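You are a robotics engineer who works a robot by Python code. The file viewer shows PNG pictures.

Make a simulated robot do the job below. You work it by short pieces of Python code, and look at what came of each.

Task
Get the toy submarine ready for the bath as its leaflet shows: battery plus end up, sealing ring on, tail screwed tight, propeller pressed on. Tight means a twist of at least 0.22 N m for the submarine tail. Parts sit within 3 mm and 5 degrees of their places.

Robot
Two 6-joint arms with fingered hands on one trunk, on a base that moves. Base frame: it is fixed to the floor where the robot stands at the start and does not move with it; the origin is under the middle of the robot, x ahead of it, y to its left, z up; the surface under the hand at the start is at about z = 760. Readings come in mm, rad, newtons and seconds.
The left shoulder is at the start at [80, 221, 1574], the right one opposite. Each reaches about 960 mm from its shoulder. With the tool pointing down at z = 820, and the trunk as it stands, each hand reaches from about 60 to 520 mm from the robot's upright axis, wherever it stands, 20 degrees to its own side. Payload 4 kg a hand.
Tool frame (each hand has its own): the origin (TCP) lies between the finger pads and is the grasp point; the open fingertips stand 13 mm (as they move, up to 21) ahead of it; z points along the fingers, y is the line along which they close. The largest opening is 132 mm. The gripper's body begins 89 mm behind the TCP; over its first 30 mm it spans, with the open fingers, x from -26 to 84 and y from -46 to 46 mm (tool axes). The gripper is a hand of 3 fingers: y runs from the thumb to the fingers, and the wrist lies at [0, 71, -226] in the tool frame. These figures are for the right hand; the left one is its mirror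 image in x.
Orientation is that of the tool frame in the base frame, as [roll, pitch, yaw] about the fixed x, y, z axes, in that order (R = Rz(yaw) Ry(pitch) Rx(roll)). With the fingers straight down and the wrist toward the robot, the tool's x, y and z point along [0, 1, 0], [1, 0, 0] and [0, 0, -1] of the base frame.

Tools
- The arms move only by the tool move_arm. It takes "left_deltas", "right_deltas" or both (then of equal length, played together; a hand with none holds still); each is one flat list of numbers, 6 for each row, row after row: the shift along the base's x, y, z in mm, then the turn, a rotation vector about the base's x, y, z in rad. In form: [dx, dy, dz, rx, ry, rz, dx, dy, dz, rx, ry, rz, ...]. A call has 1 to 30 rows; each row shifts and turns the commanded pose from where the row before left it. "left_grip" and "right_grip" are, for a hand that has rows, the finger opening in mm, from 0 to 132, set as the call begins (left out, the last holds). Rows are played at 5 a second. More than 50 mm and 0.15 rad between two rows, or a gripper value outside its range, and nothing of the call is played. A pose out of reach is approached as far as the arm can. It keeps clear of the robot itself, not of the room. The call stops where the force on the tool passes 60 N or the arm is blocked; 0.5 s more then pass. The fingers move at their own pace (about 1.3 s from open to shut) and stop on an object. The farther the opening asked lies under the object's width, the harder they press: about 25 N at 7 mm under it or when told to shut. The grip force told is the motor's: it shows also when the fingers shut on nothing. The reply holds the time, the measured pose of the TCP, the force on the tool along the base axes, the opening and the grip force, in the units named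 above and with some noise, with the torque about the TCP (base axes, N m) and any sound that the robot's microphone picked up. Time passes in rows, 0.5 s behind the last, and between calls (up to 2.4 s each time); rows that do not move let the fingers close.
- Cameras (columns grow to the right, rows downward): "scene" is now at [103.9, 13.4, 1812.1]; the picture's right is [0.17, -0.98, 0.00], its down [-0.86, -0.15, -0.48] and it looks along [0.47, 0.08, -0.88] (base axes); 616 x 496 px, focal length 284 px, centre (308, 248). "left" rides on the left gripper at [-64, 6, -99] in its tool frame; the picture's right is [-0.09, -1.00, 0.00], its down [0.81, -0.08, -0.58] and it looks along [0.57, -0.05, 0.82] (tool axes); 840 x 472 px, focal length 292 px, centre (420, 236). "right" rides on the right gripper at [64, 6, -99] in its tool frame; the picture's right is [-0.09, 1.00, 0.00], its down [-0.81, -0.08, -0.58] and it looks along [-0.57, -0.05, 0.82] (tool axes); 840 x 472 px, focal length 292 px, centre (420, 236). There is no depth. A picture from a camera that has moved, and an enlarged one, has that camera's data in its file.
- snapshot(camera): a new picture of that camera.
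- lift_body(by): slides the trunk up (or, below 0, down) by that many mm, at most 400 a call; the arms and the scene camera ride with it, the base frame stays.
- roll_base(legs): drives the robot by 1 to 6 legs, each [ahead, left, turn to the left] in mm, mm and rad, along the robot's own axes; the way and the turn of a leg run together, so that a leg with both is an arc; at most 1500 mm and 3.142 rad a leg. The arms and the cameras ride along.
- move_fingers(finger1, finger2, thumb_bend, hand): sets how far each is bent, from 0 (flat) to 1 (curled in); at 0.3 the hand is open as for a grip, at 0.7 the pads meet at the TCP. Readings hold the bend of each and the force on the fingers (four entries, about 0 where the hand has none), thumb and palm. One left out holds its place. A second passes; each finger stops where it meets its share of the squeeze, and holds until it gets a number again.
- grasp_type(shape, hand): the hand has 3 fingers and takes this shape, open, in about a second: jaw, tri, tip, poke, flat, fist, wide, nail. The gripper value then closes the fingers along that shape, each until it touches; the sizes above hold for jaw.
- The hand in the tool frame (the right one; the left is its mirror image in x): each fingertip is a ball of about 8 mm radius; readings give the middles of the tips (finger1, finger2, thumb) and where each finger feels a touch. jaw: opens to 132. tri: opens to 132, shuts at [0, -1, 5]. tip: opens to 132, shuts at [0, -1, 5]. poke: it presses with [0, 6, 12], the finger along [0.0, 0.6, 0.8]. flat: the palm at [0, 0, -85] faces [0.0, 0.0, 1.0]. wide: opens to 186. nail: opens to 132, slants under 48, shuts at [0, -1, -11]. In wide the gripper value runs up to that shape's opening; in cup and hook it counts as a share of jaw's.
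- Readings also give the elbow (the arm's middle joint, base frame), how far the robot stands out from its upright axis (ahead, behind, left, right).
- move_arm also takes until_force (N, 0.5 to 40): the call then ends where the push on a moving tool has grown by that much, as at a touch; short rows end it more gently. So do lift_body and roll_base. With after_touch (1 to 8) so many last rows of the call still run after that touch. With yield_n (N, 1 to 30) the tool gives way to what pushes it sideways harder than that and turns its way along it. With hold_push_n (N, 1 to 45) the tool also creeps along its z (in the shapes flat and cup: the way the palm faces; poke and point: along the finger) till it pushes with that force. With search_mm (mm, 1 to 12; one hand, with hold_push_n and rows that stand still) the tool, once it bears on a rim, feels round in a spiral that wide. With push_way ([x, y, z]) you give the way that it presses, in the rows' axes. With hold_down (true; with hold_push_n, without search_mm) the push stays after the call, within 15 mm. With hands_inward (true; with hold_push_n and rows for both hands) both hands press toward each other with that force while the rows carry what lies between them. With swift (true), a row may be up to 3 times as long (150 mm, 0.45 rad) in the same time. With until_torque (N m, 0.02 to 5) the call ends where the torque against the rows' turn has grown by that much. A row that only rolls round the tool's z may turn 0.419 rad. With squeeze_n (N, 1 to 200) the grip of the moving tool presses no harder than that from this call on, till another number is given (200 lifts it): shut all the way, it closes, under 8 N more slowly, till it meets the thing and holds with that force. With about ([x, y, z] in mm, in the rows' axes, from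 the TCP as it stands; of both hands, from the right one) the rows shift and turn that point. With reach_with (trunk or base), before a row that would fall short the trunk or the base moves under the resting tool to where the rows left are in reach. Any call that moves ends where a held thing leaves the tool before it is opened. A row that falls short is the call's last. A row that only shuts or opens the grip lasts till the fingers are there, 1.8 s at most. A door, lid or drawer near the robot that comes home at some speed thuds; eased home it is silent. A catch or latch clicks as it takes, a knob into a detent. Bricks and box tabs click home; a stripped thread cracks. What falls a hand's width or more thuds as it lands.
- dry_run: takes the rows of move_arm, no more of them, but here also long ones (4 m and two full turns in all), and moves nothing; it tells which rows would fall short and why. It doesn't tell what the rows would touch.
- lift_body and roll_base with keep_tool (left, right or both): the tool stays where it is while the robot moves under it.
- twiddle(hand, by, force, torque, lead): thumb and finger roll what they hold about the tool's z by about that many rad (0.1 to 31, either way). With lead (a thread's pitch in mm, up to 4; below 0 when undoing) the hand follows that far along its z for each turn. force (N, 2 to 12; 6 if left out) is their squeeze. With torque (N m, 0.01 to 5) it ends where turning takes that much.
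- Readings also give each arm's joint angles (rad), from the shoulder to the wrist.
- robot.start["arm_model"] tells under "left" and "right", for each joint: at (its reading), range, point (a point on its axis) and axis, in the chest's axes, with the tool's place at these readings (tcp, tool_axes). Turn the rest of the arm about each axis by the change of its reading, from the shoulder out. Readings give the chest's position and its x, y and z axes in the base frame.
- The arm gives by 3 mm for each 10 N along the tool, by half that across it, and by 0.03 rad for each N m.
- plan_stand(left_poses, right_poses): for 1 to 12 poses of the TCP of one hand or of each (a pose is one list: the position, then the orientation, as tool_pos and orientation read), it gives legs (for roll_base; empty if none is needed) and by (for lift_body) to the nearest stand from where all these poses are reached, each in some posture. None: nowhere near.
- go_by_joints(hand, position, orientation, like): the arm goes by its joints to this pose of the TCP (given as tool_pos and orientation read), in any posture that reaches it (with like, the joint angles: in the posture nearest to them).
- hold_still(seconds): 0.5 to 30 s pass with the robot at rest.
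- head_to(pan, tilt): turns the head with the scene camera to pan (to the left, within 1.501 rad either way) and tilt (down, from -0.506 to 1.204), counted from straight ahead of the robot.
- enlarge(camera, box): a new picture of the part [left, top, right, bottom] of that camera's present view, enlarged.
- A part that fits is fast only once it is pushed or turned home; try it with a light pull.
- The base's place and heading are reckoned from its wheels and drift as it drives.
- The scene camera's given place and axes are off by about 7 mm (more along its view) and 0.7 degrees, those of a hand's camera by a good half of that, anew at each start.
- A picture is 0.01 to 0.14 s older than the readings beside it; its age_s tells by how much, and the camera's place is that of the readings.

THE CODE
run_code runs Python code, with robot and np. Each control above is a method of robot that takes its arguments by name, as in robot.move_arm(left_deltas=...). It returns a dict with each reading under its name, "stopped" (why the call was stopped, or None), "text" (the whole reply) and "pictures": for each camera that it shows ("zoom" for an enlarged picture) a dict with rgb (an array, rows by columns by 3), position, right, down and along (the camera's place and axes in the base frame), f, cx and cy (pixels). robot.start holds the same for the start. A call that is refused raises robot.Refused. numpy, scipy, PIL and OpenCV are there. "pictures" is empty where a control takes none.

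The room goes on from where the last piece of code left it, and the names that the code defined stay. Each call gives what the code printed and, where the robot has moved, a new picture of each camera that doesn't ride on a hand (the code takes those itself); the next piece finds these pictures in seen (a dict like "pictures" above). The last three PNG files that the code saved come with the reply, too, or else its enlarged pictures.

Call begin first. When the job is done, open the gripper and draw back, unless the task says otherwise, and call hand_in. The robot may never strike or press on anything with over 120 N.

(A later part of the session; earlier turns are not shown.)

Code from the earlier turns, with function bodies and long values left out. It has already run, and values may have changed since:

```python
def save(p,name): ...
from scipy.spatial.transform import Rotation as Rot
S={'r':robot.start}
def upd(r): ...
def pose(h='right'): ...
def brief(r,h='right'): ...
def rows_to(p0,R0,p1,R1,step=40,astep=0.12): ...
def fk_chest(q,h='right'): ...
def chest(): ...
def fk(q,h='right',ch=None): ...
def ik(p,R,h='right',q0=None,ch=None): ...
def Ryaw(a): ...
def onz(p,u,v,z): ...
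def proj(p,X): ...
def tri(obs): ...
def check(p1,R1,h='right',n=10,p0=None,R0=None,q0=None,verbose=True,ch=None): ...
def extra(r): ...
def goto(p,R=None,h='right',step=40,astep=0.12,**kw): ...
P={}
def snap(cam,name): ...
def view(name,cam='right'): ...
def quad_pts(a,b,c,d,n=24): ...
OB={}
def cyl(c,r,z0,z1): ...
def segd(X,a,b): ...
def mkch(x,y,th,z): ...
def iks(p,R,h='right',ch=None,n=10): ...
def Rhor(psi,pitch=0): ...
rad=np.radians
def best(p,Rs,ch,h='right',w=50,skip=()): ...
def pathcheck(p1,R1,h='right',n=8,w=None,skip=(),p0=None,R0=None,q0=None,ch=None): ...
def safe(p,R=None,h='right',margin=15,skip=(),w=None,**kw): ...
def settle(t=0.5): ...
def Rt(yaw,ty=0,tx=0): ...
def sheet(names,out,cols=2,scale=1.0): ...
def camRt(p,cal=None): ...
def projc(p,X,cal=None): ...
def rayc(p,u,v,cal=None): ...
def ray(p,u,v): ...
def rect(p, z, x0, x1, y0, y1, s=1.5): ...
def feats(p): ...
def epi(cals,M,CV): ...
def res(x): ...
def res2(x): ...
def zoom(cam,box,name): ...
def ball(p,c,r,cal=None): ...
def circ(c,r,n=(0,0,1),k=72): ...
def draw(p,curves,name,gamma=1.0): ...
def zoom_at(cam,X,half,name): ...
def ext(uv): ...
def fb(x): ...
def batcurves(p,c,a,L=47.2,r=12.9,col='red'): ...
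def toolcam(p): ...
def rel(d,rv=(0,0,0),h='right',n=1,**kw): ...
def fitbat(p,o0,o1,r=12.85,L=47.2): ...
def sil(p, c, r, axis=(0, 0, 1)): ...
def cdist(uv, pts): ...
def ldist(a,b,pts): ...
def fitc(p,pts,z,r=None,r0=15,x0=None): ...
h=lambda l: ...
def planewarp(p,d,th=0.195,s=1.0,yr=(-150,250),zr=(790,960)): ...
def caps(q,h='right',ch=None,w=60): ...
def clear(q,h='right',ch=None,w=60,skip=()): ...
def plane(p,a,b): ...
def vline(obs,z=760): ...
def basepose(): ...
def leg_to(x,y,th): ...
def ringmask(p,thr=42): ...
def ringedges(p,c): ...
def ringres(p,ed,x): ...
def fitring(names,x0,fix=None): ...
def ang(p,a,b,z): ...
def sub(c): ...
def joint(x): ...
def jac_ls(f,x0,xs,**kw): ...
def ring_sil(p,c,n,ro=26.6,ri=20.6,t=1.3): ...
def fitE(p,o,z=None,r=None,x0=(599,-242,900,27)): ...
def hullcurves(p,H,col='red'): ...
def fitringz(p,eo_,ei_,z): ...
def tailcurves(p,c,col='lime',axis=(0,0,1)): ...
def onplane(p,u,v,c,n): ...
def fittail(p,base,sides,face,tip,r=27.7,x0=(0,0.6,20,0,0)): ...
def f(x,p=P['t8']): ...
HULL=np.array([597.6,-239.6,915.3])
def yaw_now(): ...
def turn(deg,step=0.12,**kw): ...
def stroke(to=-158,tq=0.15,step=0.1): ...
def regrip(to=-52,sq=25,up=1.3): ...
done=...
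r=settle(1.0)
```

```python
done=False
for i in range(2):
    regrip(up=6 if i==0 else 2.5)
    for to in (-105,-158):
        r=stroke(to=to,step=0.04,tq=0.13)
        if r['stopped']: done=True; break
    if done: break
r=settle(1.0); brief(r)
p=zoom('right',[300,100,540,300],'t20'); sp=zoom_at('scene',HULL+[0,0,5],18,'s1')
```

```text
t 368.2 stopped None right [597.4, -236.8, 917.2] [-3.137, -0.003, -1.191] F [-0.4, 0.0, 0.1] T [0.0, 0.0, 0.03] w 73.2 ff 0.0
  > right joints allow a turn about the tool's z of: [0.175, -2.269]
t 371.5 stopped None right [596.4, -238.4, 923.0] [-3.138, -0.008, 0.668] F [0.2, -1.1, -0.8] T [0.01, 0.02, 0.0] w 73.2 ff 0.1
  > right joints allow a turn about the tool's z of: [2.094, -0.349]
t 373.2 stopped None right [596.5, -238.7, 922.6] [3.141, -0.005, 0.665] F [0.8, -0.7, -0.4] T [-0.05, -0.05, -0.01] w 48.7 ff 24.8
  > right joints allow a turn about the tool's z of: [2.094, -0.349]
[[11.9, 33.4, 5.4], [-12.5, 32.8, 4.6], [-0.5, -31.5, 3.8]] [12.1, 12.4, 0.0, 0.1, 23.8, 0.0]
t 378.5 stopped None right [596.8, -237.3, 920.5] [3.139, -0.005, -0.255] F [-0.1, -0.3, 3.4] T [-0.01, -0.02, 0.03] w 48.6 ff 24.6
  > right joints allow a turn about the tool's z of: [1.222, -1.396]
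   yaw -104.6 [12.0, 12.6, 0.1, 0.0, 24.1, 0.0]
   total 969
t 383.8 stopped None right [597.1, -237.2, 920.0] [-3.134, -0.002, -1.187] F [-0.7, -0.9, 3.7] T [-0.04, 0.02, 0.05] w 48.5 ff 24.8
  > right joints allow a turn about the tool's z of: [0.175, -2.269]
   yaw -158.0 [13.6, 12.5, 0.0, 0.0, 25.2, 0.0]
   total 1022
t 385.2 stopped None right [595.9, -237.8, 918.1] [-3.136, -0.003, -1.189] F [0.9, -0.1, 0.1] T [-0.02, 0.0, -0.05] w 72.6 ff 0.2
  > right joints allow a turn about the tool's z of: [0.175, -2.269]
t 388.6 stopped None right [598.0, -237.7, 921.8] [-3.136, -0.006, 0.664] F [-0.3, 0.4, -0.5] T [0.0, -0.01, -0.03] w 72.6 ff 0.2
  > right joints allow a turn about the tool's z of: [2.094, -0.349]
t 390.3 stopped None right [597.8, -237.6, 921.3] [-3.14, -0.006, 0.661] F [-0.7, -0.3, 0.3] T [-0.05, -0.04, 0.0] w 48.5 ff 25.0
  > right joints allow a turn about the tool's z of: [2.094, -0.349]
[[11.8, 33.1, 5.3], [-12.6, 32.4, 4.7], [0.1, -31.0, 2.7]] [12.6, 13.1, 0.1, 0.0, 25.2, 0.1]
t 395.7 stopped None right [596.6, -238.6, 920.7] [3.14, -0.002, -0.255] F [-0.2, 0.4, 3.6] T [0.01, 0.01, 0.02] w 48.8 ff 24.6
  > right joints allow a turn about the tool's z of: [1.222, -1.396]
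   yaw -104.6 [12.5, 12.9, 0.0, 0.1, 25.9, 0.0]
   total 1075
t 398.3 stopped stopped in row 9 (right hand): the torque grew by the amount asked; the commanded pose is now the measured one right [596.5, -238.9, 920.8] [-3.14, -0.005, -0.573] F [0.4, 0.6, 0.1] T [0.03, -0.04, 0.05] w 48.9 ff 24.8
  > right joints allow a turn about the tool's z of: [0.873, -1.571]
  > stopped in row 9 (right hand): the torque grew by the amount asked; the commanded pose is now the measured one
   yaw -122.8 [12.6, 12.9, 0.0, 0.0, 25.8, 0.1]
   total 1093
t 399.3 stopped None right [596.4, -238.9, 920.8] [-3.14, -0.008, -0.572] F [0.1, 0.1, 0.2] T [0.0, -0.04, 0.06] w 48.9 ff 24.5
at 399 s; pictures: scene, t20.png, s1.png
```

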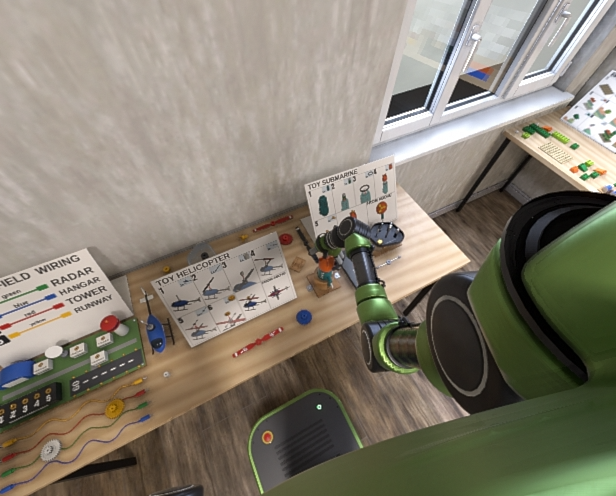

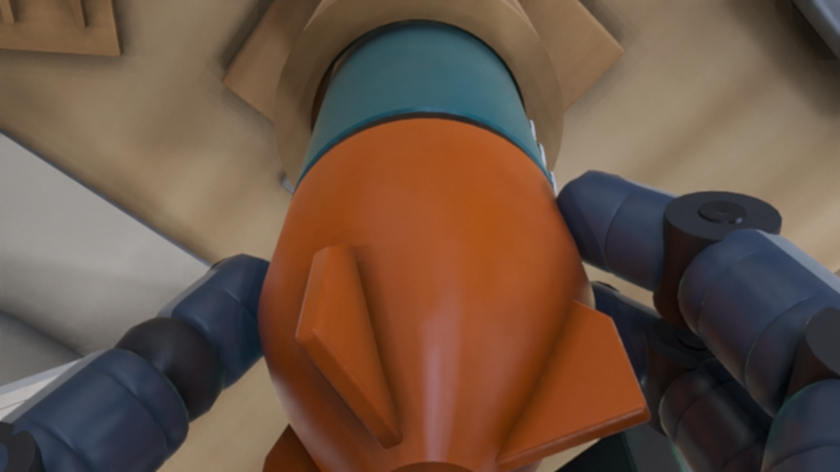

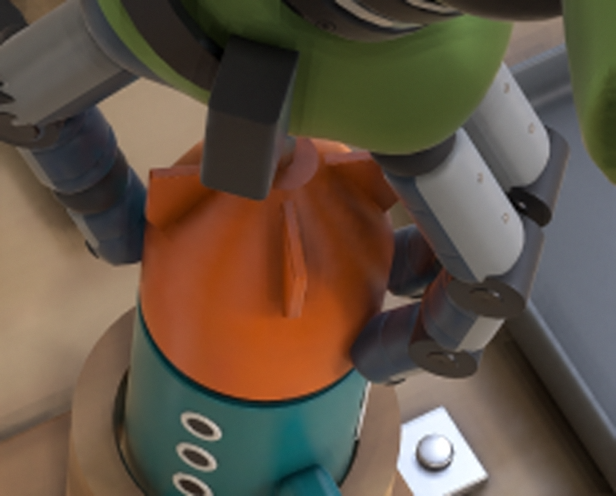

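```python
log=[]
for i in range(30):
    r=upd(robot.move_arm(right_deltas=[0,0,0,0,0,-0.015]+[0]*12))
    t1=r['right_ft_torque'][2]; txt=r['text']
    r=settle(0.5); t2=r['right_ft_torque'][2]
    print(i,round(yaw_now(),1),t1,t2,r['right_wrist_force'],r['right_finger forces'],[l for l in txt.split('\n') if 'sound' in l or 'heard' in l])
    if (t1+t2)/2>=0.32: break
p=zoom('right',[300,100,540,300],'t21'); sp=zoom_at('scene',HULL+[0,0,5],18,'s1')
```

```text
0 -123.6 0.22 0.19 [0.1, -1.4, 1.9] [13.0, 13.5, 0.0, 0.0, 25.3, 0.1] []
1 -124.3 0.17 0.18 [0.9, 0.1, 0.6] [12.6, 13.1, 0.0, 0.1, 25.7, 0.0] []
2 -124.8 0.22 0.19 [2.4, 0.9, 1.6] [12.5, 12.9, 0.0, 0.0, 26.1, 0.0] []
3 -125.8 0.24 0.19 [0.4, -0.6, 1.5] [13.3, 12.2, 0.1, 0.1, 25.5, 0.0] []
4 -126.8 0.25 0.26 [0.7, -2.2, 2.2] [13.9, 12.5, 0.1, 0.0, 24.9, 0.1] []
5 -127.4 0.25 0.26 [0.9, -0.5, -0.6] [13.2, 12.0, 0.0, 0.0, 24.9, 0.0] []
6 -128.4 0.26 0.28 [0.3, -2.1, 1.3] [13.8, 12.1, 0.1, 0.0, 24.6, 0.1] []
7 -129.1 0.26 0.31 [1.5, -2.3, -0.1] [14.1, 12.4, 0.1, 0.1, 24.2, 0.0] []
8 -129.9 0.27 0.3 [1.0, -0.4, 1.2] [13.4, 11.8, 0.0, 0.1, 25.3, 0.0] []
9 -130.9 0.34 0.36 [0.8, -1.4, 1.5] [14.0, 12.0, 0.0, 0.0, 24.8, 0.0] []
at 411 s; pictures: scene, t21.png, s1.png
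```

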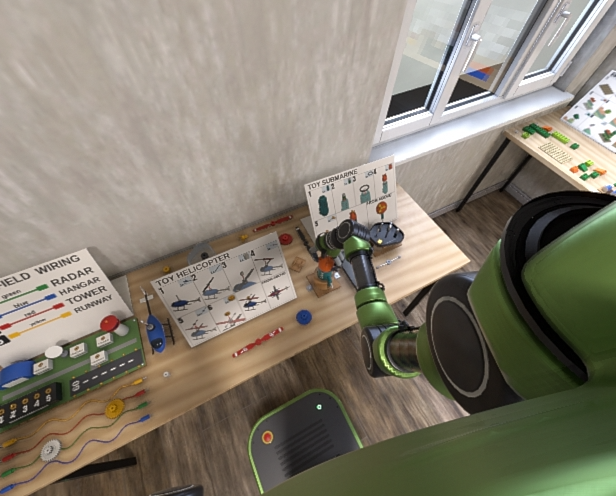

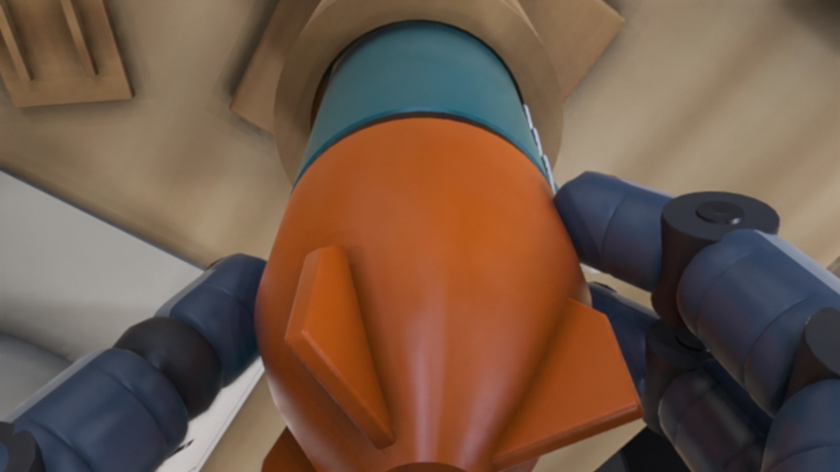

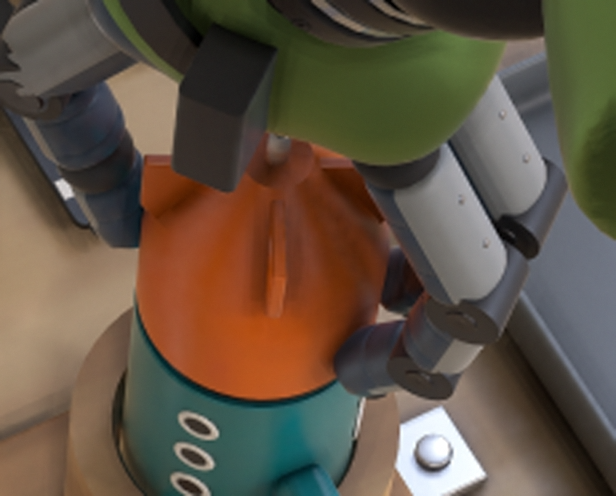

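```python
print([settle(0.5)['right_ft_torque'][2] for i in range(5)])
r=rel([0,0,0],n=3,right_grip=80); print([settle(0.5)['right_ft_torque'][2] for i in range(4)])
rel([0,0,90],n=5,squeeze_n=200); settle()
TT=np.array([597.5,-238.5,962.])
zoom_at('right',TT,90,'u1')
safe([620,-225,1020],Rt(-75,15)); settle(); zoom_at('right',TT,90,'u2')
safe([640,-300,1030],Rt(-130,0)); settle(); zoom_at('right',TT,90,'u3')
sp=zoom_at('scene',HULL+[0,0,15],20,'s1')
sheet(['u1','u2','u3','s1'],'a')
```

```text
[0.35, 0.35, 0.34, 0.34, 0.34]
t 415.6 stopped None right [597.2, -237.6, 921.0] [-3.141, -0.005, -0.723] F [-0.6, 0.8, 0.2] T [-0.02, -0.01, -0.01] w 78.7 ff 0.0
  > right joints allow a turn about the tool's z of: [0.698, -1.745]
[-0.02, -0.03, -0.02, 0.03]
t 419.1 stopped None right [596.3, -238.1, 1011.0] [-3.141, -0.006, -0.723] F [-0.3, -0.6, -0.5] T [0.0, -0.01, 0.01] w 78.7 ff 0.1
  > right joints allow a turn about the tool's z of: [0.698, -1.047]
t 421.9 stopped None right [620.0, -225.0, 1020.5] [3.14, -0.265, 0.262] F [-0.5, -0.2, -0.5] T [-0.03, -0.03, 0.02] w 78.7 ff 0.0
  > right joints allow a turn about the tool's z of: [1.745, -0.349]
t 424.7 stopped None right [641.6, -299.5, 1030.1] [-3.138, 0.001, -0.699] F [0.2, -0.1, 0.2] T [-0.02, 0.02, 0.02] w 78.7 ff 0.1
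  > right joints allow a turn about the tool's z of: [0.873, -0.873]
at 425 s; pictures: scene, u3.png, s1.png, a.png
```

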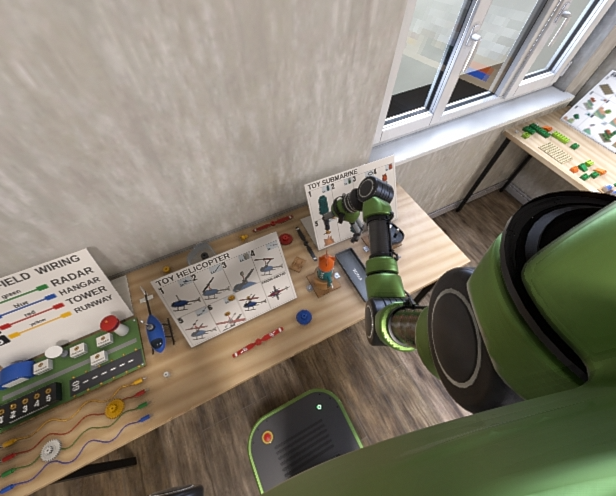

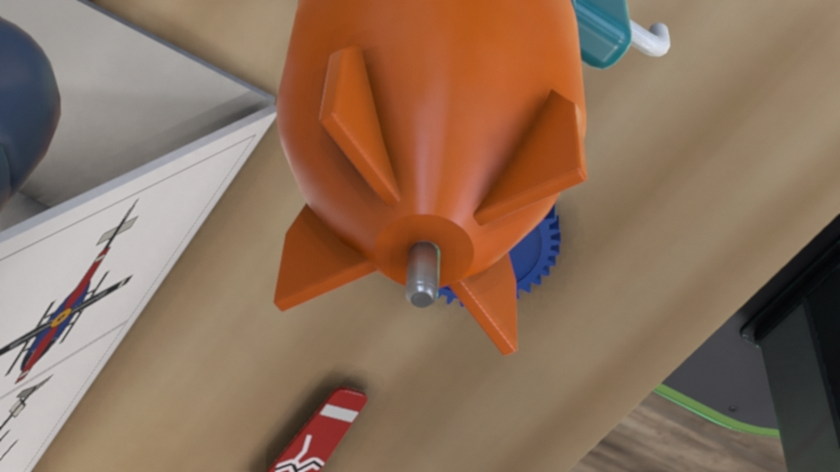

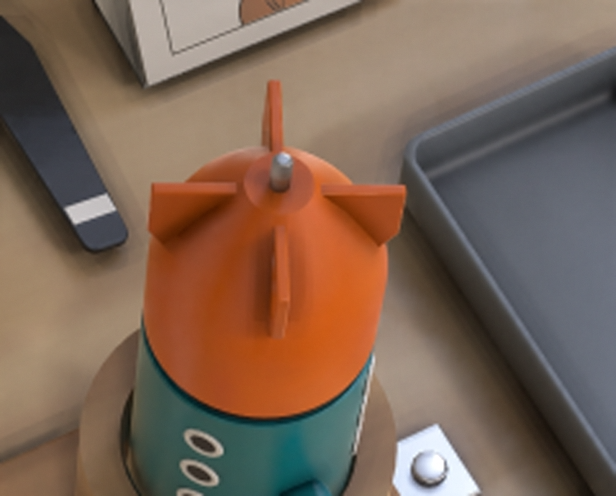

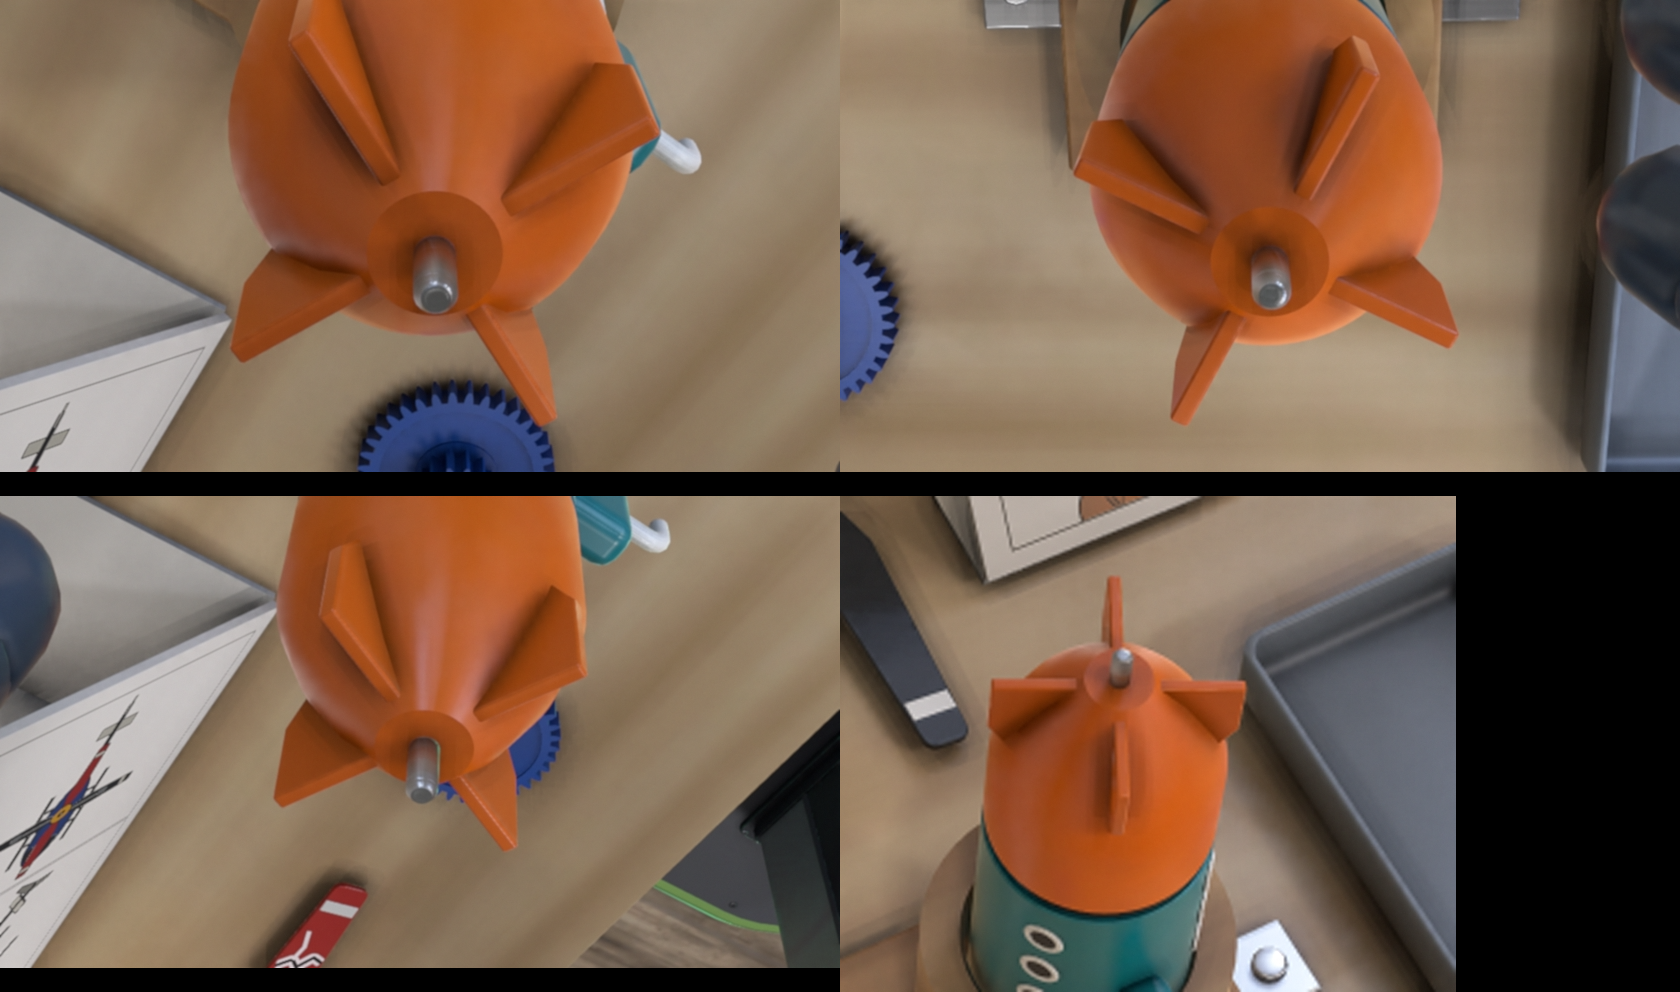

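```python
print('shaft top',tri([(P['u1'],436,297),(P['u2'],432,294),(P['u3'],422,299)]))
print('face',tri([(P['u1'],434.5,253),(P['u2'],429.5,262),(P['u3'],423,251)]))
print('face r',fitE(P['u1'],dict(l=367,r=502,t=191,b=316),z=960,x0=(598,-238,960,8)))
for n,pts in (('u1',[(236,355),(298,37),(655,122),(548,420)]),):
    for u,v in pts:
        X=onz(P[n],u,v,960)-[597.5,-238.5,0]; print('fin',np.degrees(np.arctan2(X[1],X[0])),np.linalg.norm(X[:2]))
print('tower',tri([(P['u1'],690,150),(P['u3'],660,33)]))
# propeller blade corners p3 / p4
for a,b in [((288,168),(226,47)),((338,143),(308,28)),((302,218),(235,140)),((437,130),(492,70)),((496,140),(582,112)),((511,196),(583,205)),((450,349),(437,415)),((409,314),(379,350))]:
    print(tri([(P['p3'],*a),(P['p4'],*b)]),onz(P['p4'],*b,768))
for z in (765,770,775): print(z,fitE(P['p4'],dict(l=326,r=469,t=121,b=279),z=z,x0=(897,40,775,7)))
sheet(['p1','p3','p4'],'a')
```

```text
shaft top (array([ 596.555, -239.963,  977.841]), [0.38, 0.51, 0.66])
face (array([ 596.755, -239.912,  966.977]), [0.34, 0.73, 0.87])
face r (array([ 594.099, -237.051,    8.184]), array([-0.2,  0.2,  0.2, -0.2]))
fin 79.48974704668368 29.241501343174242
fin -15.460121715314754 26.44396772912565
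fin -110.12933282471475 29.635055782844173
fin 164.99625349265725 31.393401017401867
tower (array([ 532.692, -249.506,  836.996]), [0.45, 0.45])
(array([916.059,  57.195, 764.957]), [0.68, 0.68]) [916.367  55.38  768.   ]
(array([917.448,  49.716, 758.737]), [0.51, 0.51]) [917.223  45.661 768.   ]
(array([907.789,  59.036, 766.001]), [0.54, 0.54]) [908.097  57.729 768.   ]
(array([911.408,  25.732, 771.185]), [0.36, 0.36]) [911.844  26.573 768.   ]
(array([906.872,  17.579, 769.247]), [0.44, 0.44]) [907.266  17.689 768.   ]
(array([898.333,  20.887, 766.816]), [0.54, 0.54]) [898.754  20.168 768.   ]
(array([879.166,  44.714, 767.763]), [0.64, 0.64]) [879.613  44.1   768.   ]
(array([886.676,  48.862, 767.964]), [0.17, 0.17]) [886.792  48.705 768.   ]
765 (array([900.911,  42.483,   7.796]), array([ 2.2, -2.2, -1.9,  1.9]))
770 (array([900.869,  40.554,   7.66 ]), array([ 2.2, -2.2, -1.9,  1.9]))
775 (array([900.827,  38.624,   7.524]), array([ 2.2, -2.2, -1.9,  1.9]))
at 425 s; pictures: a.png
```

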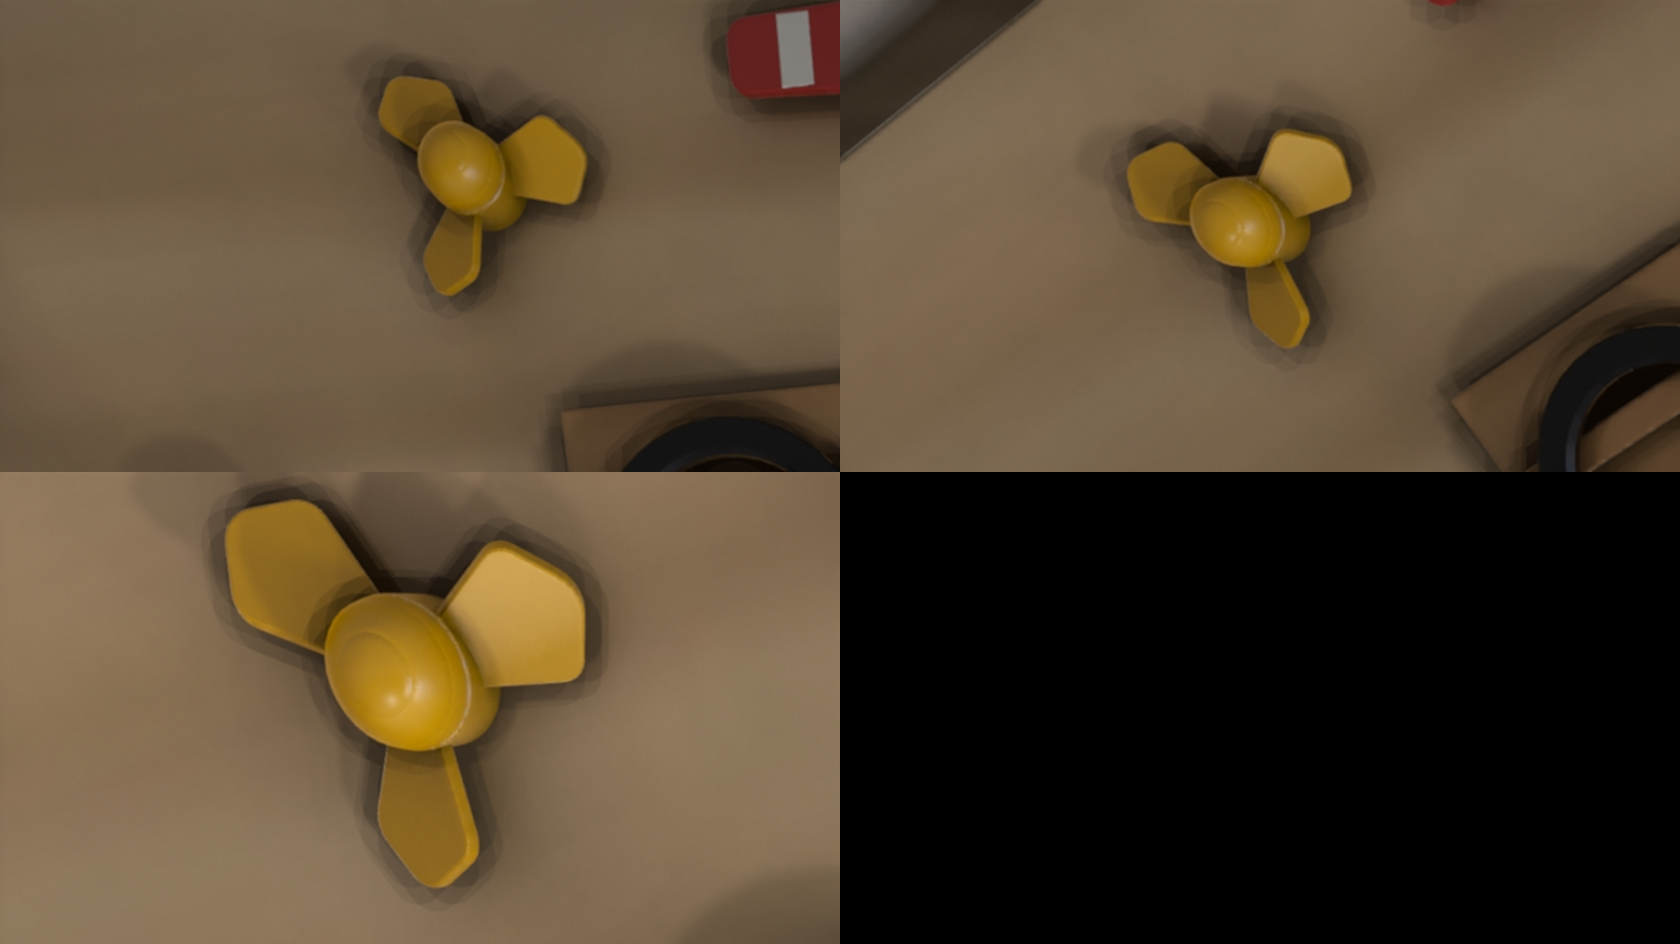

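```python
OB['hull']=np.vstack([cyl((597,-239),30,760,968),cyl((597,-239),3,968,980)])
PROP=np.array([900.8,41.5,767.])
def jpath(q1,h='right',n=None):
    q0=np.array(S['r'][h+'_joint angles']); q1=np.array(q1,float)
    if n is None: n=int(np.ceil(np.abs(q1-q0).max()/0.1))+1
    rows=[]; pp,RR,_=fk(q0,h); cm=(999,)
    for s_ in np.linspace(0,1,n+1)[1:]:
        q=q0+(q1-q0)*s_; p,R,_=fk(q,h); rows.append(list(p-pp)+list(Rot.from_matrix(R@RR.T).as_rotvec())); pp,RR=p,R
        cm=min(cm,clear(q,h,None,S['r'][h+'_width'])[0])
    rows=np.array(rows); print('rows',len(rows),'max',np.linalg.norm(rows[:,:3],axis=1).max(),np.linalg.norm(rows[:,3:],axis=1).max(),cm,'end',pp)
    return rows,cm
def play(rows,h='right',**kw):
    for i in range(0,len(rows),30):
        r=upd(robot.move_arm(**{h+'_deltas':[float(x) for x in np.ravel(rows[i:i+30])]},**kw))
        if r['stopped'] or 'out of reach' in r['text']: break
    brief(r,h); extra(r); print(r[h+'_joint angles']); return r
print(S['r']['right_joint angles'])
q1,e=ik(np.array([660,-300,1080.]),Rt(112),q0=np.array([.1,.3,0,1.5,-.7,-1.6,-1.8])); print(q1,e)
rows,cm=jpath(q1)
hov2=(np.array([800,-150,1060.]),Rt(112))
for st in [(19,-24,0.196,1576),(120,-40,0.196,1540),(175,-75,0.6,1540),(230,-110,1.0,1540),(240,-110,1.05,1525)]:
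    ch=mkch(st[0]-4,*st[1:]); q,e=ik(*hov2,'right',q1,ch); print(st,q,round(e,1),clear(q,ch=ch,w=40))
for zc in (1520,1535):
  ch=mkch(236,-110,1.05,zc); p0,R0=hov2; qq=q
  for p,R in [([850,-60,1000],Rt(112)),([870,0,900],Rt(112)),([890,35,820],Rt(112)),([901,41,780],Rt(112)),([901,41,780],Rt(135)),([901,41,780],Rt(150))]:
    qq,e,c=pathcheck(p,R,w=30,p0=p0,R0=R0,q0=qq,ch=ch,n=5); print(zc,p,qq,round(e,1),c,clear(qq,ch=ch,w=30)); p0,R0=np.array(p,float),R
```

```text
[0.478, 0.246, 0.0, 1.532, 0.639, -1.471, 2.025]
[ 0.216  0.335  0.     1.555 -0.633 -1.572 -2.081] 5.728354589651059e-13
rows 43 max 11.163693397158807 0.10824779040475073 (63, 'th', 'hull') end [ 660. -300. 1080.]
(19, -24, 0.196, 1576) [-0.023  0.925  0.     0.47  -0.712 -1.333 -1.585] 0.0 [(80, 'f1', 'heli'), (87, 'f1b', 'heli')]
(120, -40, 0.196, 1540) [-0.09   0.517  0.     1.313 -0.703 -1.709 -1.814] 0.0 [(80, 'f1', 'heli'), (87, 'f1b', 'heli')]
(175, -75, 0.6, 1540) [ 0.297  0.178  0.     1.818 -0.73  -1.844 -1.913] 0.0 [(80, 'f1', 'heli'), (87, 'f1b', 'heli')]
(230, -110, 1.0, 1540) [ 0.758 -0.087  0.     2.129 -0.724 -1.841 -1.988] 0.0 [(80, 'f1', 'heli'), (87, 'f1b', 'heli')]
(240, -110, 1.05, 1525) [ 0.835 -0.109  0.     2.199 -0.726 -1.861 -2.039] 0.0 [(80, 'f1', 'heli'), (87, 'f1b', 'heli')]
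1520 [850, -60, 1000] [ 0.635  0.04   0.     1.869 -0.734 -1.848 -1.772] 0.0 (78, 'f1', 'heli') [(87, 'body', 'wall'), (91, 'wrist', 'wall')]
1520 [870, 0, 900] [ 0.527  0.141  0.     1.454 -0.697 -1.68  -1.481] 0.0 (55, 'body', 'wall') [(55, 'body', 'wall'), (59, 'wrist', 'wall')]
1520 [890, 35, 820] [ 0.484  0.307  0.     0.988 -0.69  -1.476 -1.257] 0.0 (29, 'body', 'wall') [(29, 'body', 'wall'), (33, 'wrist', 'wall')]
1520 [901, 41, 780] [ 0.486  0.447  0.     0.635 -0.715 -1.312 -1.119] 0.0 (17, 'body', 'wall') [(17, 'body', 'wall'), (21, 'wrist', 'wall')]
1520 [901, 41, 780] [ 0.487  0.32   0.     0.838 -0.773 -1.121 -1.458] 0.0 (17, 'body', 'wall') [(17, 'body', 'wall'), (19, 'thb', 'wall')]
1520 [901, 41, 780] [ 0.502  0.256  0.     0.933 -0.759 -0.966 -1.695] 0.0 (8, 'thb', 'wall') [(8, 'thb', 'wall'), (11, 'th', 'wall')]
1535 [850, -60, 1000] [ 0.635  0.032  0.     1.834 -0.727 -1.816 -1.743] 0.0 (78, 'f1', 'heli') [(87, 'body', 'wall'), (91, 'wrist', 'wall')]
1535 [870, 0, 900] [ 0.527  0.145  0.     1.404 -0.695 -1.646 -1.452] 0.0 (55, 'body', 'wall') [(55, 'body', 'wall'), (59, 'wrist', 'wall')]
1535 [890, 35, 820] [ 0.484  0.331  0.     0.905 -0.695 -1.43  -1.219] 0.0 (29, 'body', 'wall') [(29, 'body', 'wall'), (33, 'wrist', 'wall')]
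1535 [901, 41, 780] [ 0.486  0.521  0.     0.449 -0.738 -1.229 -1.041] 0.0 (17, 'body', 'wall') [(17, 'body', 'wall'), (21, 'wrist', 'wall')]
1535 [901, 41, 780] [ 0.487  0.359  0.     0.727 -0.799 -1.069 -1.4  ] 0.0 (17, 'body', 'wall') [(17, 'body', 'wall'), (19, 'thb', 'wall')]
1535 [901, 41, 780] [ 0.502  0.288  0.     0.836 -0.792 -0.919 -1.639] 0.0 (8, 'thb', 'wall') [(8, 'thb', 'wall'), (11, 'th', 'wall')]
at 425 s; pictures: none, as the robot has not moved
```

```python
r=play(rows,right_grip=40)
assert not r['stopped'] and 'out of reach' not in r['text']
r=upd(robot.roll_base(legs=[leg_to(120,-40,0.196)],keep_tool='right')); brief(r); extra(r)
safe(*hov2,step=30)
r=upd(robot.lift_body(by=1522-chest()[0][2],keep_tool='right')); brief(r); extra(r)
r=upd(robot.roll_base(legs=[leg_to(240,-110,1.05)],keep_tool='right')); brief(r); extra(r); print(basepose(),chest()[0])
r=upd(robot.head_to(pan=-0.85,tilt=1.1))
safe([850,-60,1000],Rt(112),step=25); settle(); view('v'); zoom_at('right',PROP,60,'p6')
```

```text
t 434.8 stopped None right [665.7, -299.1, 1080.6] [3.141, 0.0, -2.751] F [-0.7, -0.3, -0.1] T [-0.02, 0.02, 0.01] w 39.8 ff 0.0
  > right joints allow a turn about the tool's z of: [0.698, -0.873]
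[0.22, 0.335, 0.0, 1.559, -0.627, -1.569, -2.089]
t 437.6 stopped None right [663.1, -298.2, 1081.7] [3.141, 0.001, -2.751] F [0.3, -0.2, -0.6] T [0.02, 0.01, 0.01] w 39.8 ff 0.0
t 439.6 stopped None right [799.5, -148.2, 1058.5] [3.141, -0.002, -2.751] F [0.9, -0.8, -0.9] T [-0.02, -0.01, 0.02] w 39.8 ff 0.0
  > right joints allow a turn about the tool's z of: [0.698, -1.222]
t 441.0 stopped None right [799.7, -148.4, 1059.0] [-3.141, 0.0, -2.76] F [0.1, 0.7, 0.3] T [0.0, 0.0, 0.01] w 39.8 ff 0.0
t 448.3 stopped None right [798.7, -153.9, 1058.9] [3.137, 0.002, -2.76] F [-0.6, 0.2, -0.5] T [0.03, 0.02, 0.0] w 39.8 ff 0.0
[ 239.8   -113.2      1.038] [ 237.8 -110.3 1524.8]
t 451.1 stopped None right [851.1, -60.6, 1001.0] [3.14, 0.003, -2.762] F [-0.2, 0.6, 0.7] T [-0.01, 0.0, 0.02] w 39.8 ff 0.2
  > right joints allow a turn about the tool's z of: [0.175, -1.222]
at 452 s; pictures: scene, v.png, tmp_right.png, p6.png
```

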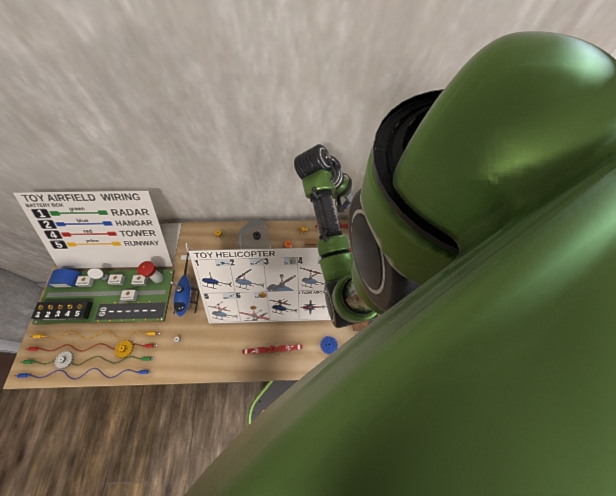

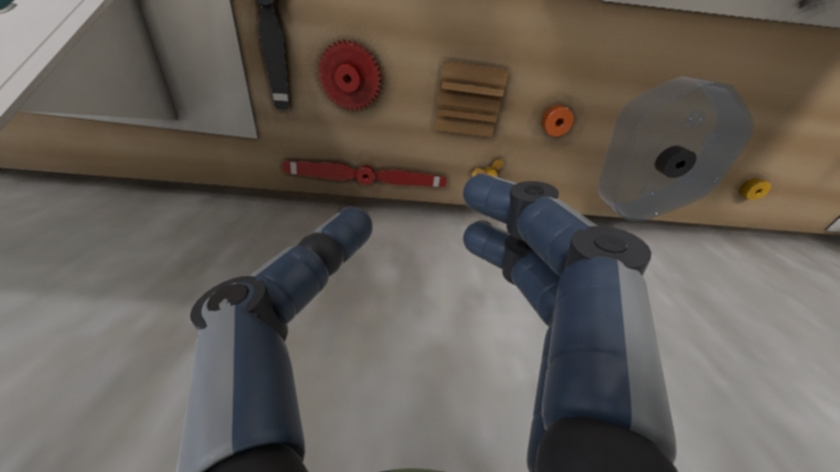

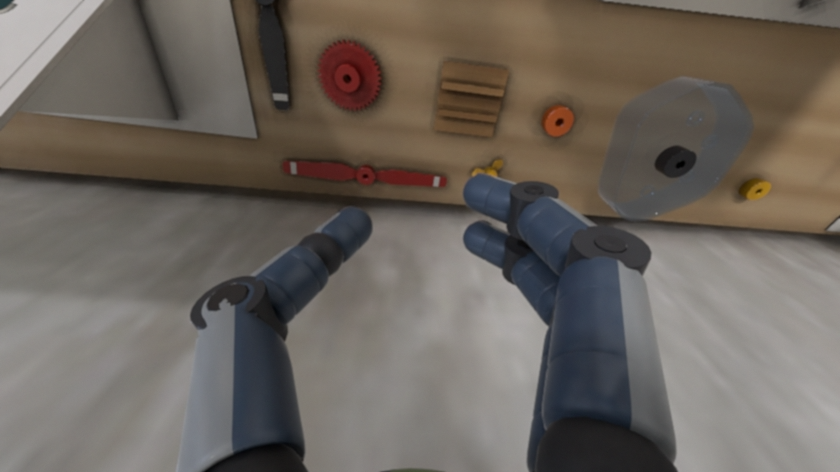

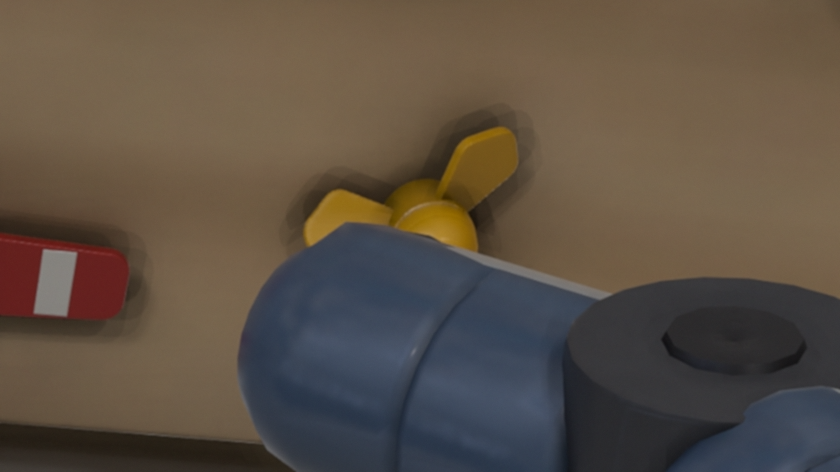

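```python
safe([875,25,900],Rt(112),step=25); settle(); zoom_at('right',PROP+[0,0,4],60,'p7')
safe([850,22,815],Rt(112),step=20,margin=10); settle(); zoom_at('right',PROP+[0,0,4],70,'p8'); view('v')
safe([897,40,812],Rt(112),step=15); settle(); zoom_at('right',PROP+[0,0,4],80,'p9')
sheet(['p7','p8','p9','v'],'a')
```

```text
t 453.3 stopped None right [873.6, 25.9, 898.4] [-3.138, -0.003, -2.75] F [-0.7, 0.6, 0.0] T [0.01, -0.03, 0.04] w 39.8 ff 0.0
  > right joints allow a turn about the tool's z of: [0.524, -1.396]
t 455.2 stopped None right [850.8, 20.9, 813.1] [3.138, 0.001, -2.761] F [0.7, 0.6, 0.9] T [0.0, 0.0, -0.03] w 39.8 ff 0.1
  > right joints allow a turn about the tool's z of: [4.538, -1.396]
t 457.1 stopped None right [897.0, 41.3, 815.7] [3.138, 0.001, -2.761] F [-1.0, 0.4, 0.4] T [0.01, 0.03, 0.03] w 39.8 ff 0.1
  > right joints allow a turn about the tool's z of: [1.047, -1.396]
at 458 s; pictures: scene, tmp_right.png, p9.png, a.png
```

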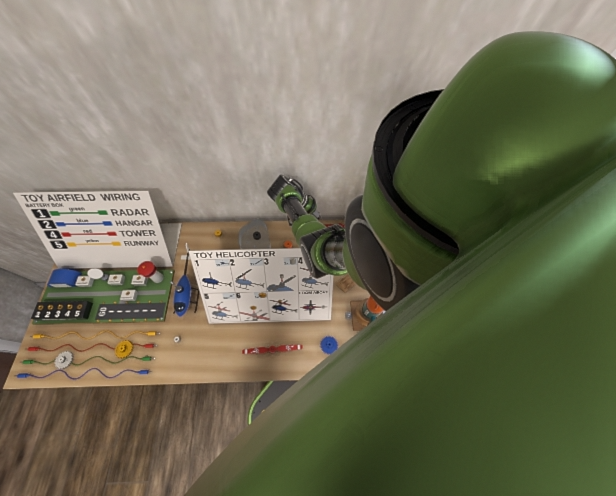

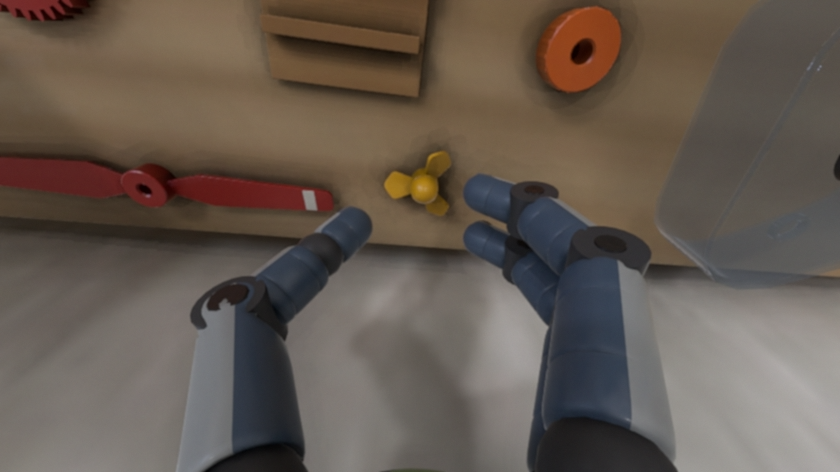

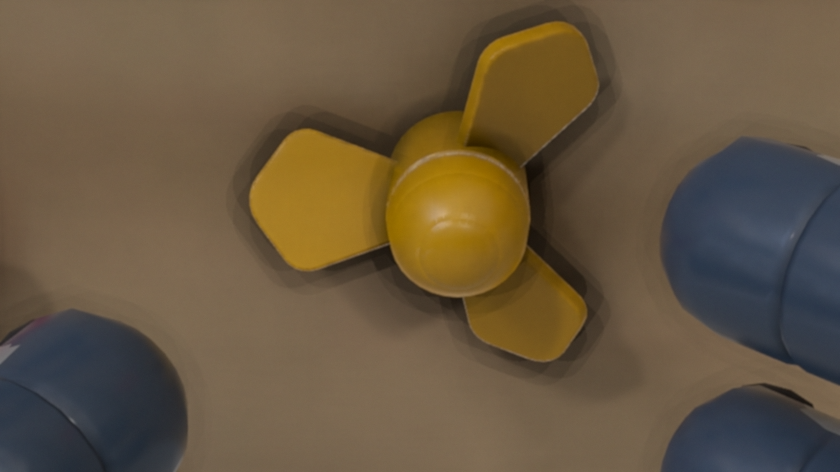

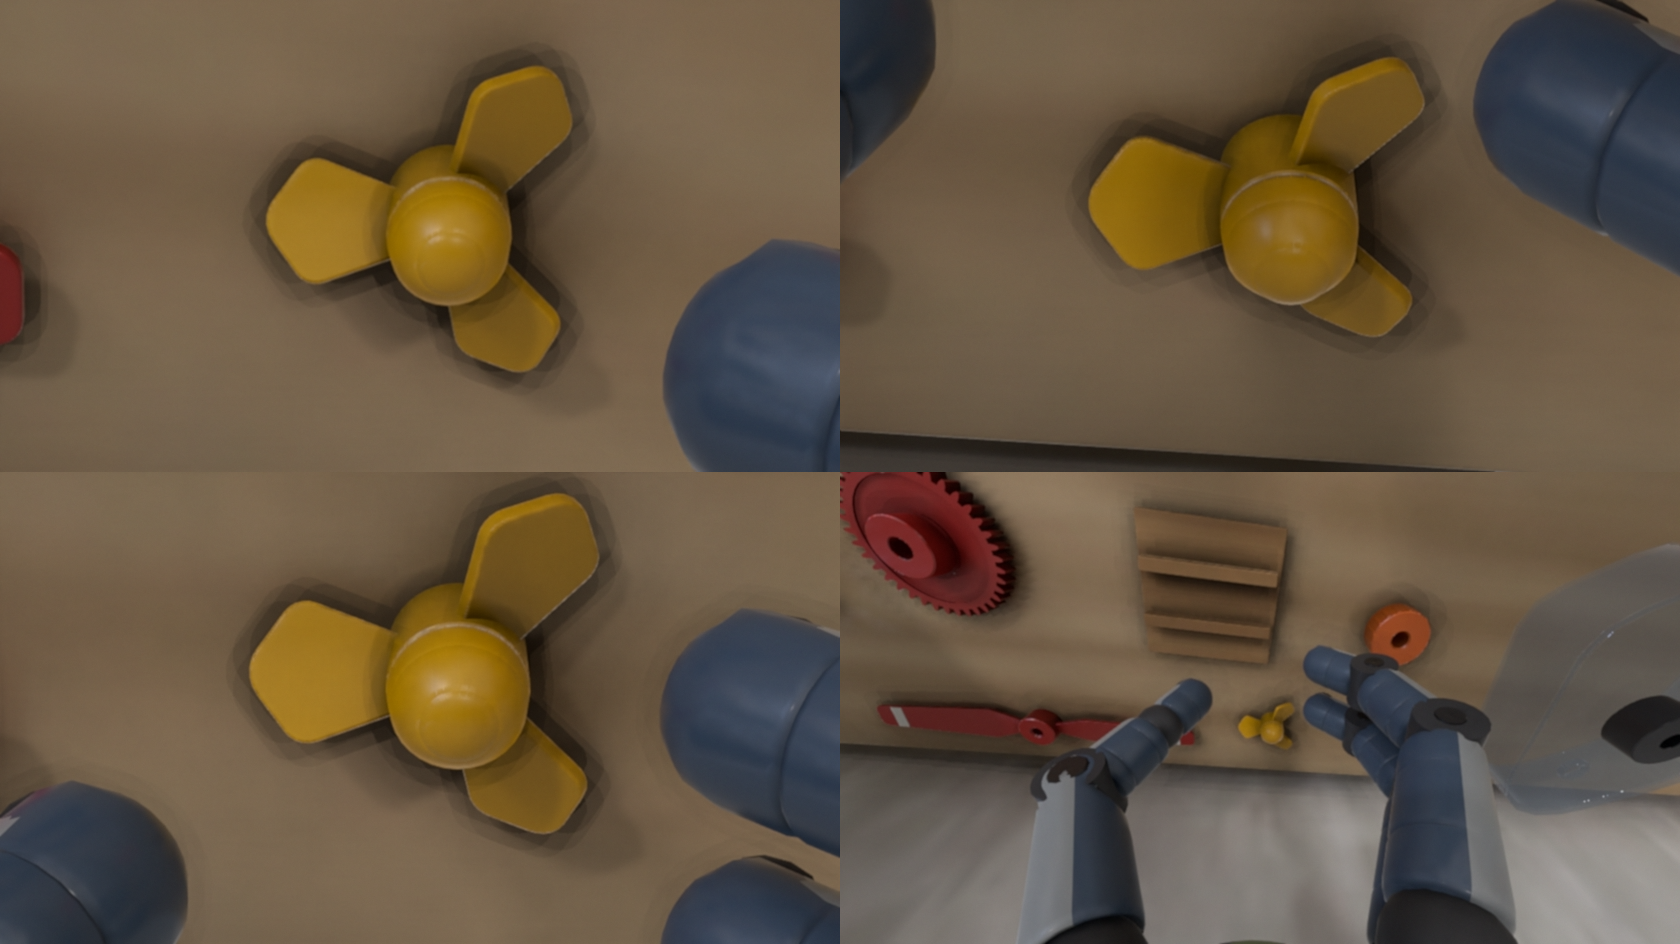

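```python
PO={'p7':dict(bt=145,tt=175,l=387,r=511,d=305,B=[[(312,158),(266,219),(312,283)],[(573,122),(549,66),(477,84)],[(456,342),(525,372),(560,322)]]),
    'p8':dict(bt=115,tt=171,l=381,r=518,d=304,B=[[(297,137),(248,202),(300,269)],[(585,104),(562,57),(477,78)],[None,(540,336),(573,298)]]),
    'p9':dict(bt=111,tt=152,l=387,r=530,d=297,B=[[(300,128),(249,198),(303,271)],[(599,86),(569,21),(487,44)],[(470,331),(550,361),(587,312)]])}
def blade_pts(c,ang,g):
    zb,pit,rt_,rs,hw=g; e=np.array([np.cos(ang),np.sin(ang),0]); t=np.array([-np.sin(ang),np.cos(ang),0])*np.cos(pit)+np.array([0,0,np.sin(pit)])
    o=c+[0,0,zb]; return np.array([o+rs*e-hw*t,o+rt_*e,o+rs*e+hw*t])
def dome(c,hh,r,dh):
    return np.vstack([circ(c+[0,0,hh+dh*np.sin(a)],r*np.cos(a),k=40) for a in np.linspace(0,1.55,14)])
def f(x):
    out=[]
    for k,(n,o) in enumerate(PO.items()):
        p=P[n]; c=x[:3]+x[12+3*k:15+3*k]; hh,r,dh,ang=x[3:7]
        e0=ext(projc(p,circ(c,r,k=100))); e1=ext(projc(p,circ(c+[0,0,hh],r,k=100))); e2=ext(projc(p,dome(c,hh,r,dh)))
        out+=[e0['t']-o['bt'],e1['t']-o['tt'],e2['l']-o['l'],e2['r']-o['r'],e2['b']-o['d']]
        for b,pts in enumerate(o['B']):
            uv=projc(p,blade_pts(c,ang-b*2*np.pi/3,x[7:12]))
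            for a,t in zip(uv,pts):
                if t: out+=list((a-t)/3)
        out+=list(x[12+3*k:15+3*k]/0.7)
    return np.array(out)
x0=np.r_[901,41,761,12,7,7,rad(-73),6,0.45,22.5,17,7.5,np.zeros(9)]
xp,s=jac_ls(f,x0,np.r_[1,1,1,1,1,1,.05,1,.05,1,1,1,np.ones(9)]); print(xp[:12],np.degrees(xp[[6,8]]),xp[12:],np.abs(s.fun).max()); print(np.sqrt(np.diag(np.linalg.inv(s.jac.T@s.jac)))[:12])
```

```text
[899.841  45.076 758.601  10.154   7.443   9.859  -1.286   6.069   0.433  22.257  16.765   7.564] [-73.683  24.789] [ 0.713  0.301  0.185  0.026 -0.28   0.335 -0.74  -0.021 -0.52 ] 2.539764069418036
[1.166 0.577 2.221 0.228 0.099 0.328 0.071 0.222 0.412 0.297 0.222 0.139]
at 458 s; pictures: none, as the robot has not moved
```

```python
t=P['tmp_right']; print('red tip',onz(t,333,200,763),'cover',onz(t,660,215,770),'orange',onz(t,580,85,761),'rest',onz(t,418,97,763))
print(pathcheck([884,100,785],Rt(112),w=11),pathcheck([884,100,772],Rt(112),w=11))
safe([884,98,800],Rt(112),step=15,right_grip=11,margin=8,w=11); settle(); view('v')
rel([0,0,-18],n=4,until_force=2.5)
r=rel([0,0,-15],n=30,until_force=2.5); r=settle(); brief(r); print(r['right_finger forces'],r['right_fingertips'],r['right_joint angles'])
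p=zoom('right',[260,150,500,285],'p10'); print(toolcam(p)[0])
```

```text
red tip [923.679  -2.391 763.   ] cover [875.241 178.125 770.   ] orange [830.883  99.765 761.   ] rest [857.239  29.009 763.   ]
(array([ 0.351,  0.622,  0.   ,  0.326, -0.696, -1.278, -0.942]), np.float64(9.670496487144377e-12), (21, 'body', 'wall')) (array([ 0.352,  0.661,  0.   ,  0.211, -0.714, -1.209, -0.888]), np.float64(6.9416086573384455), (21, 'body', 'wall'))
t 459.0 stopped None right [883.9, 98.3, 801.1] [-3.134, -0.002, -2.753] F [-0.1, 0.0, -0.2] T [0.0, 0.0, 0.03] w 9.2 ff 0.2
  > right joints allow a turn about the tool's z of: [0.349, -1.571]
t 461.0 stopped None right [883.8, 98.2, 782.4] [-3.134, -0.002, -2.753] F [0.3, 0.3, 0.3] T [0.01, 0.0, -0.03] w 10.2 ff 0.2
  > right joints allow a turn about the tool's z of: [0.0, -1.571]
t 466.9 stopped stopped in row 27 (right hand): the force on the tool changed by as much as was asked; the commanded pose now lies on the row's line, as far along as the tool got right [880.6, 95.3, 775.2] [-3.141, 0.0, -2.754] F [0.6, 0.0, 0.0] T [0.0, -0.01, -0.04] w 10.2 ff 0.1
  > right joints allow a turn about the tool's z of: [0.0, -1.571]
  > stopped in row 27 (right hand): the force on the tool changed by as much as was asked; the commanded pose now lies on the row's line, as far along as the tool got
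t 467.4 stopped None right [881.1, 96.6, 773.8] [-3.141, 0.0, -2.752] F [-0.4, 0.6, 1.8] T [-0.01, -0.01, 0.0] w 11.0 ff 0.1
[0.2, 0.1, 0.1, 0.0, 0.7, 0.0] [[12.4, 13.8, 4.9], [-12.4, 13.2, 5.4], [-0.4, -13.3, 4.1]] [0.356, 0.649, 0.0, 0.23, -0.714, -1.218, -0.902]
[880.502  96.021 775.101]
at 467 s; pictures: scene, v.png, p10.png
```

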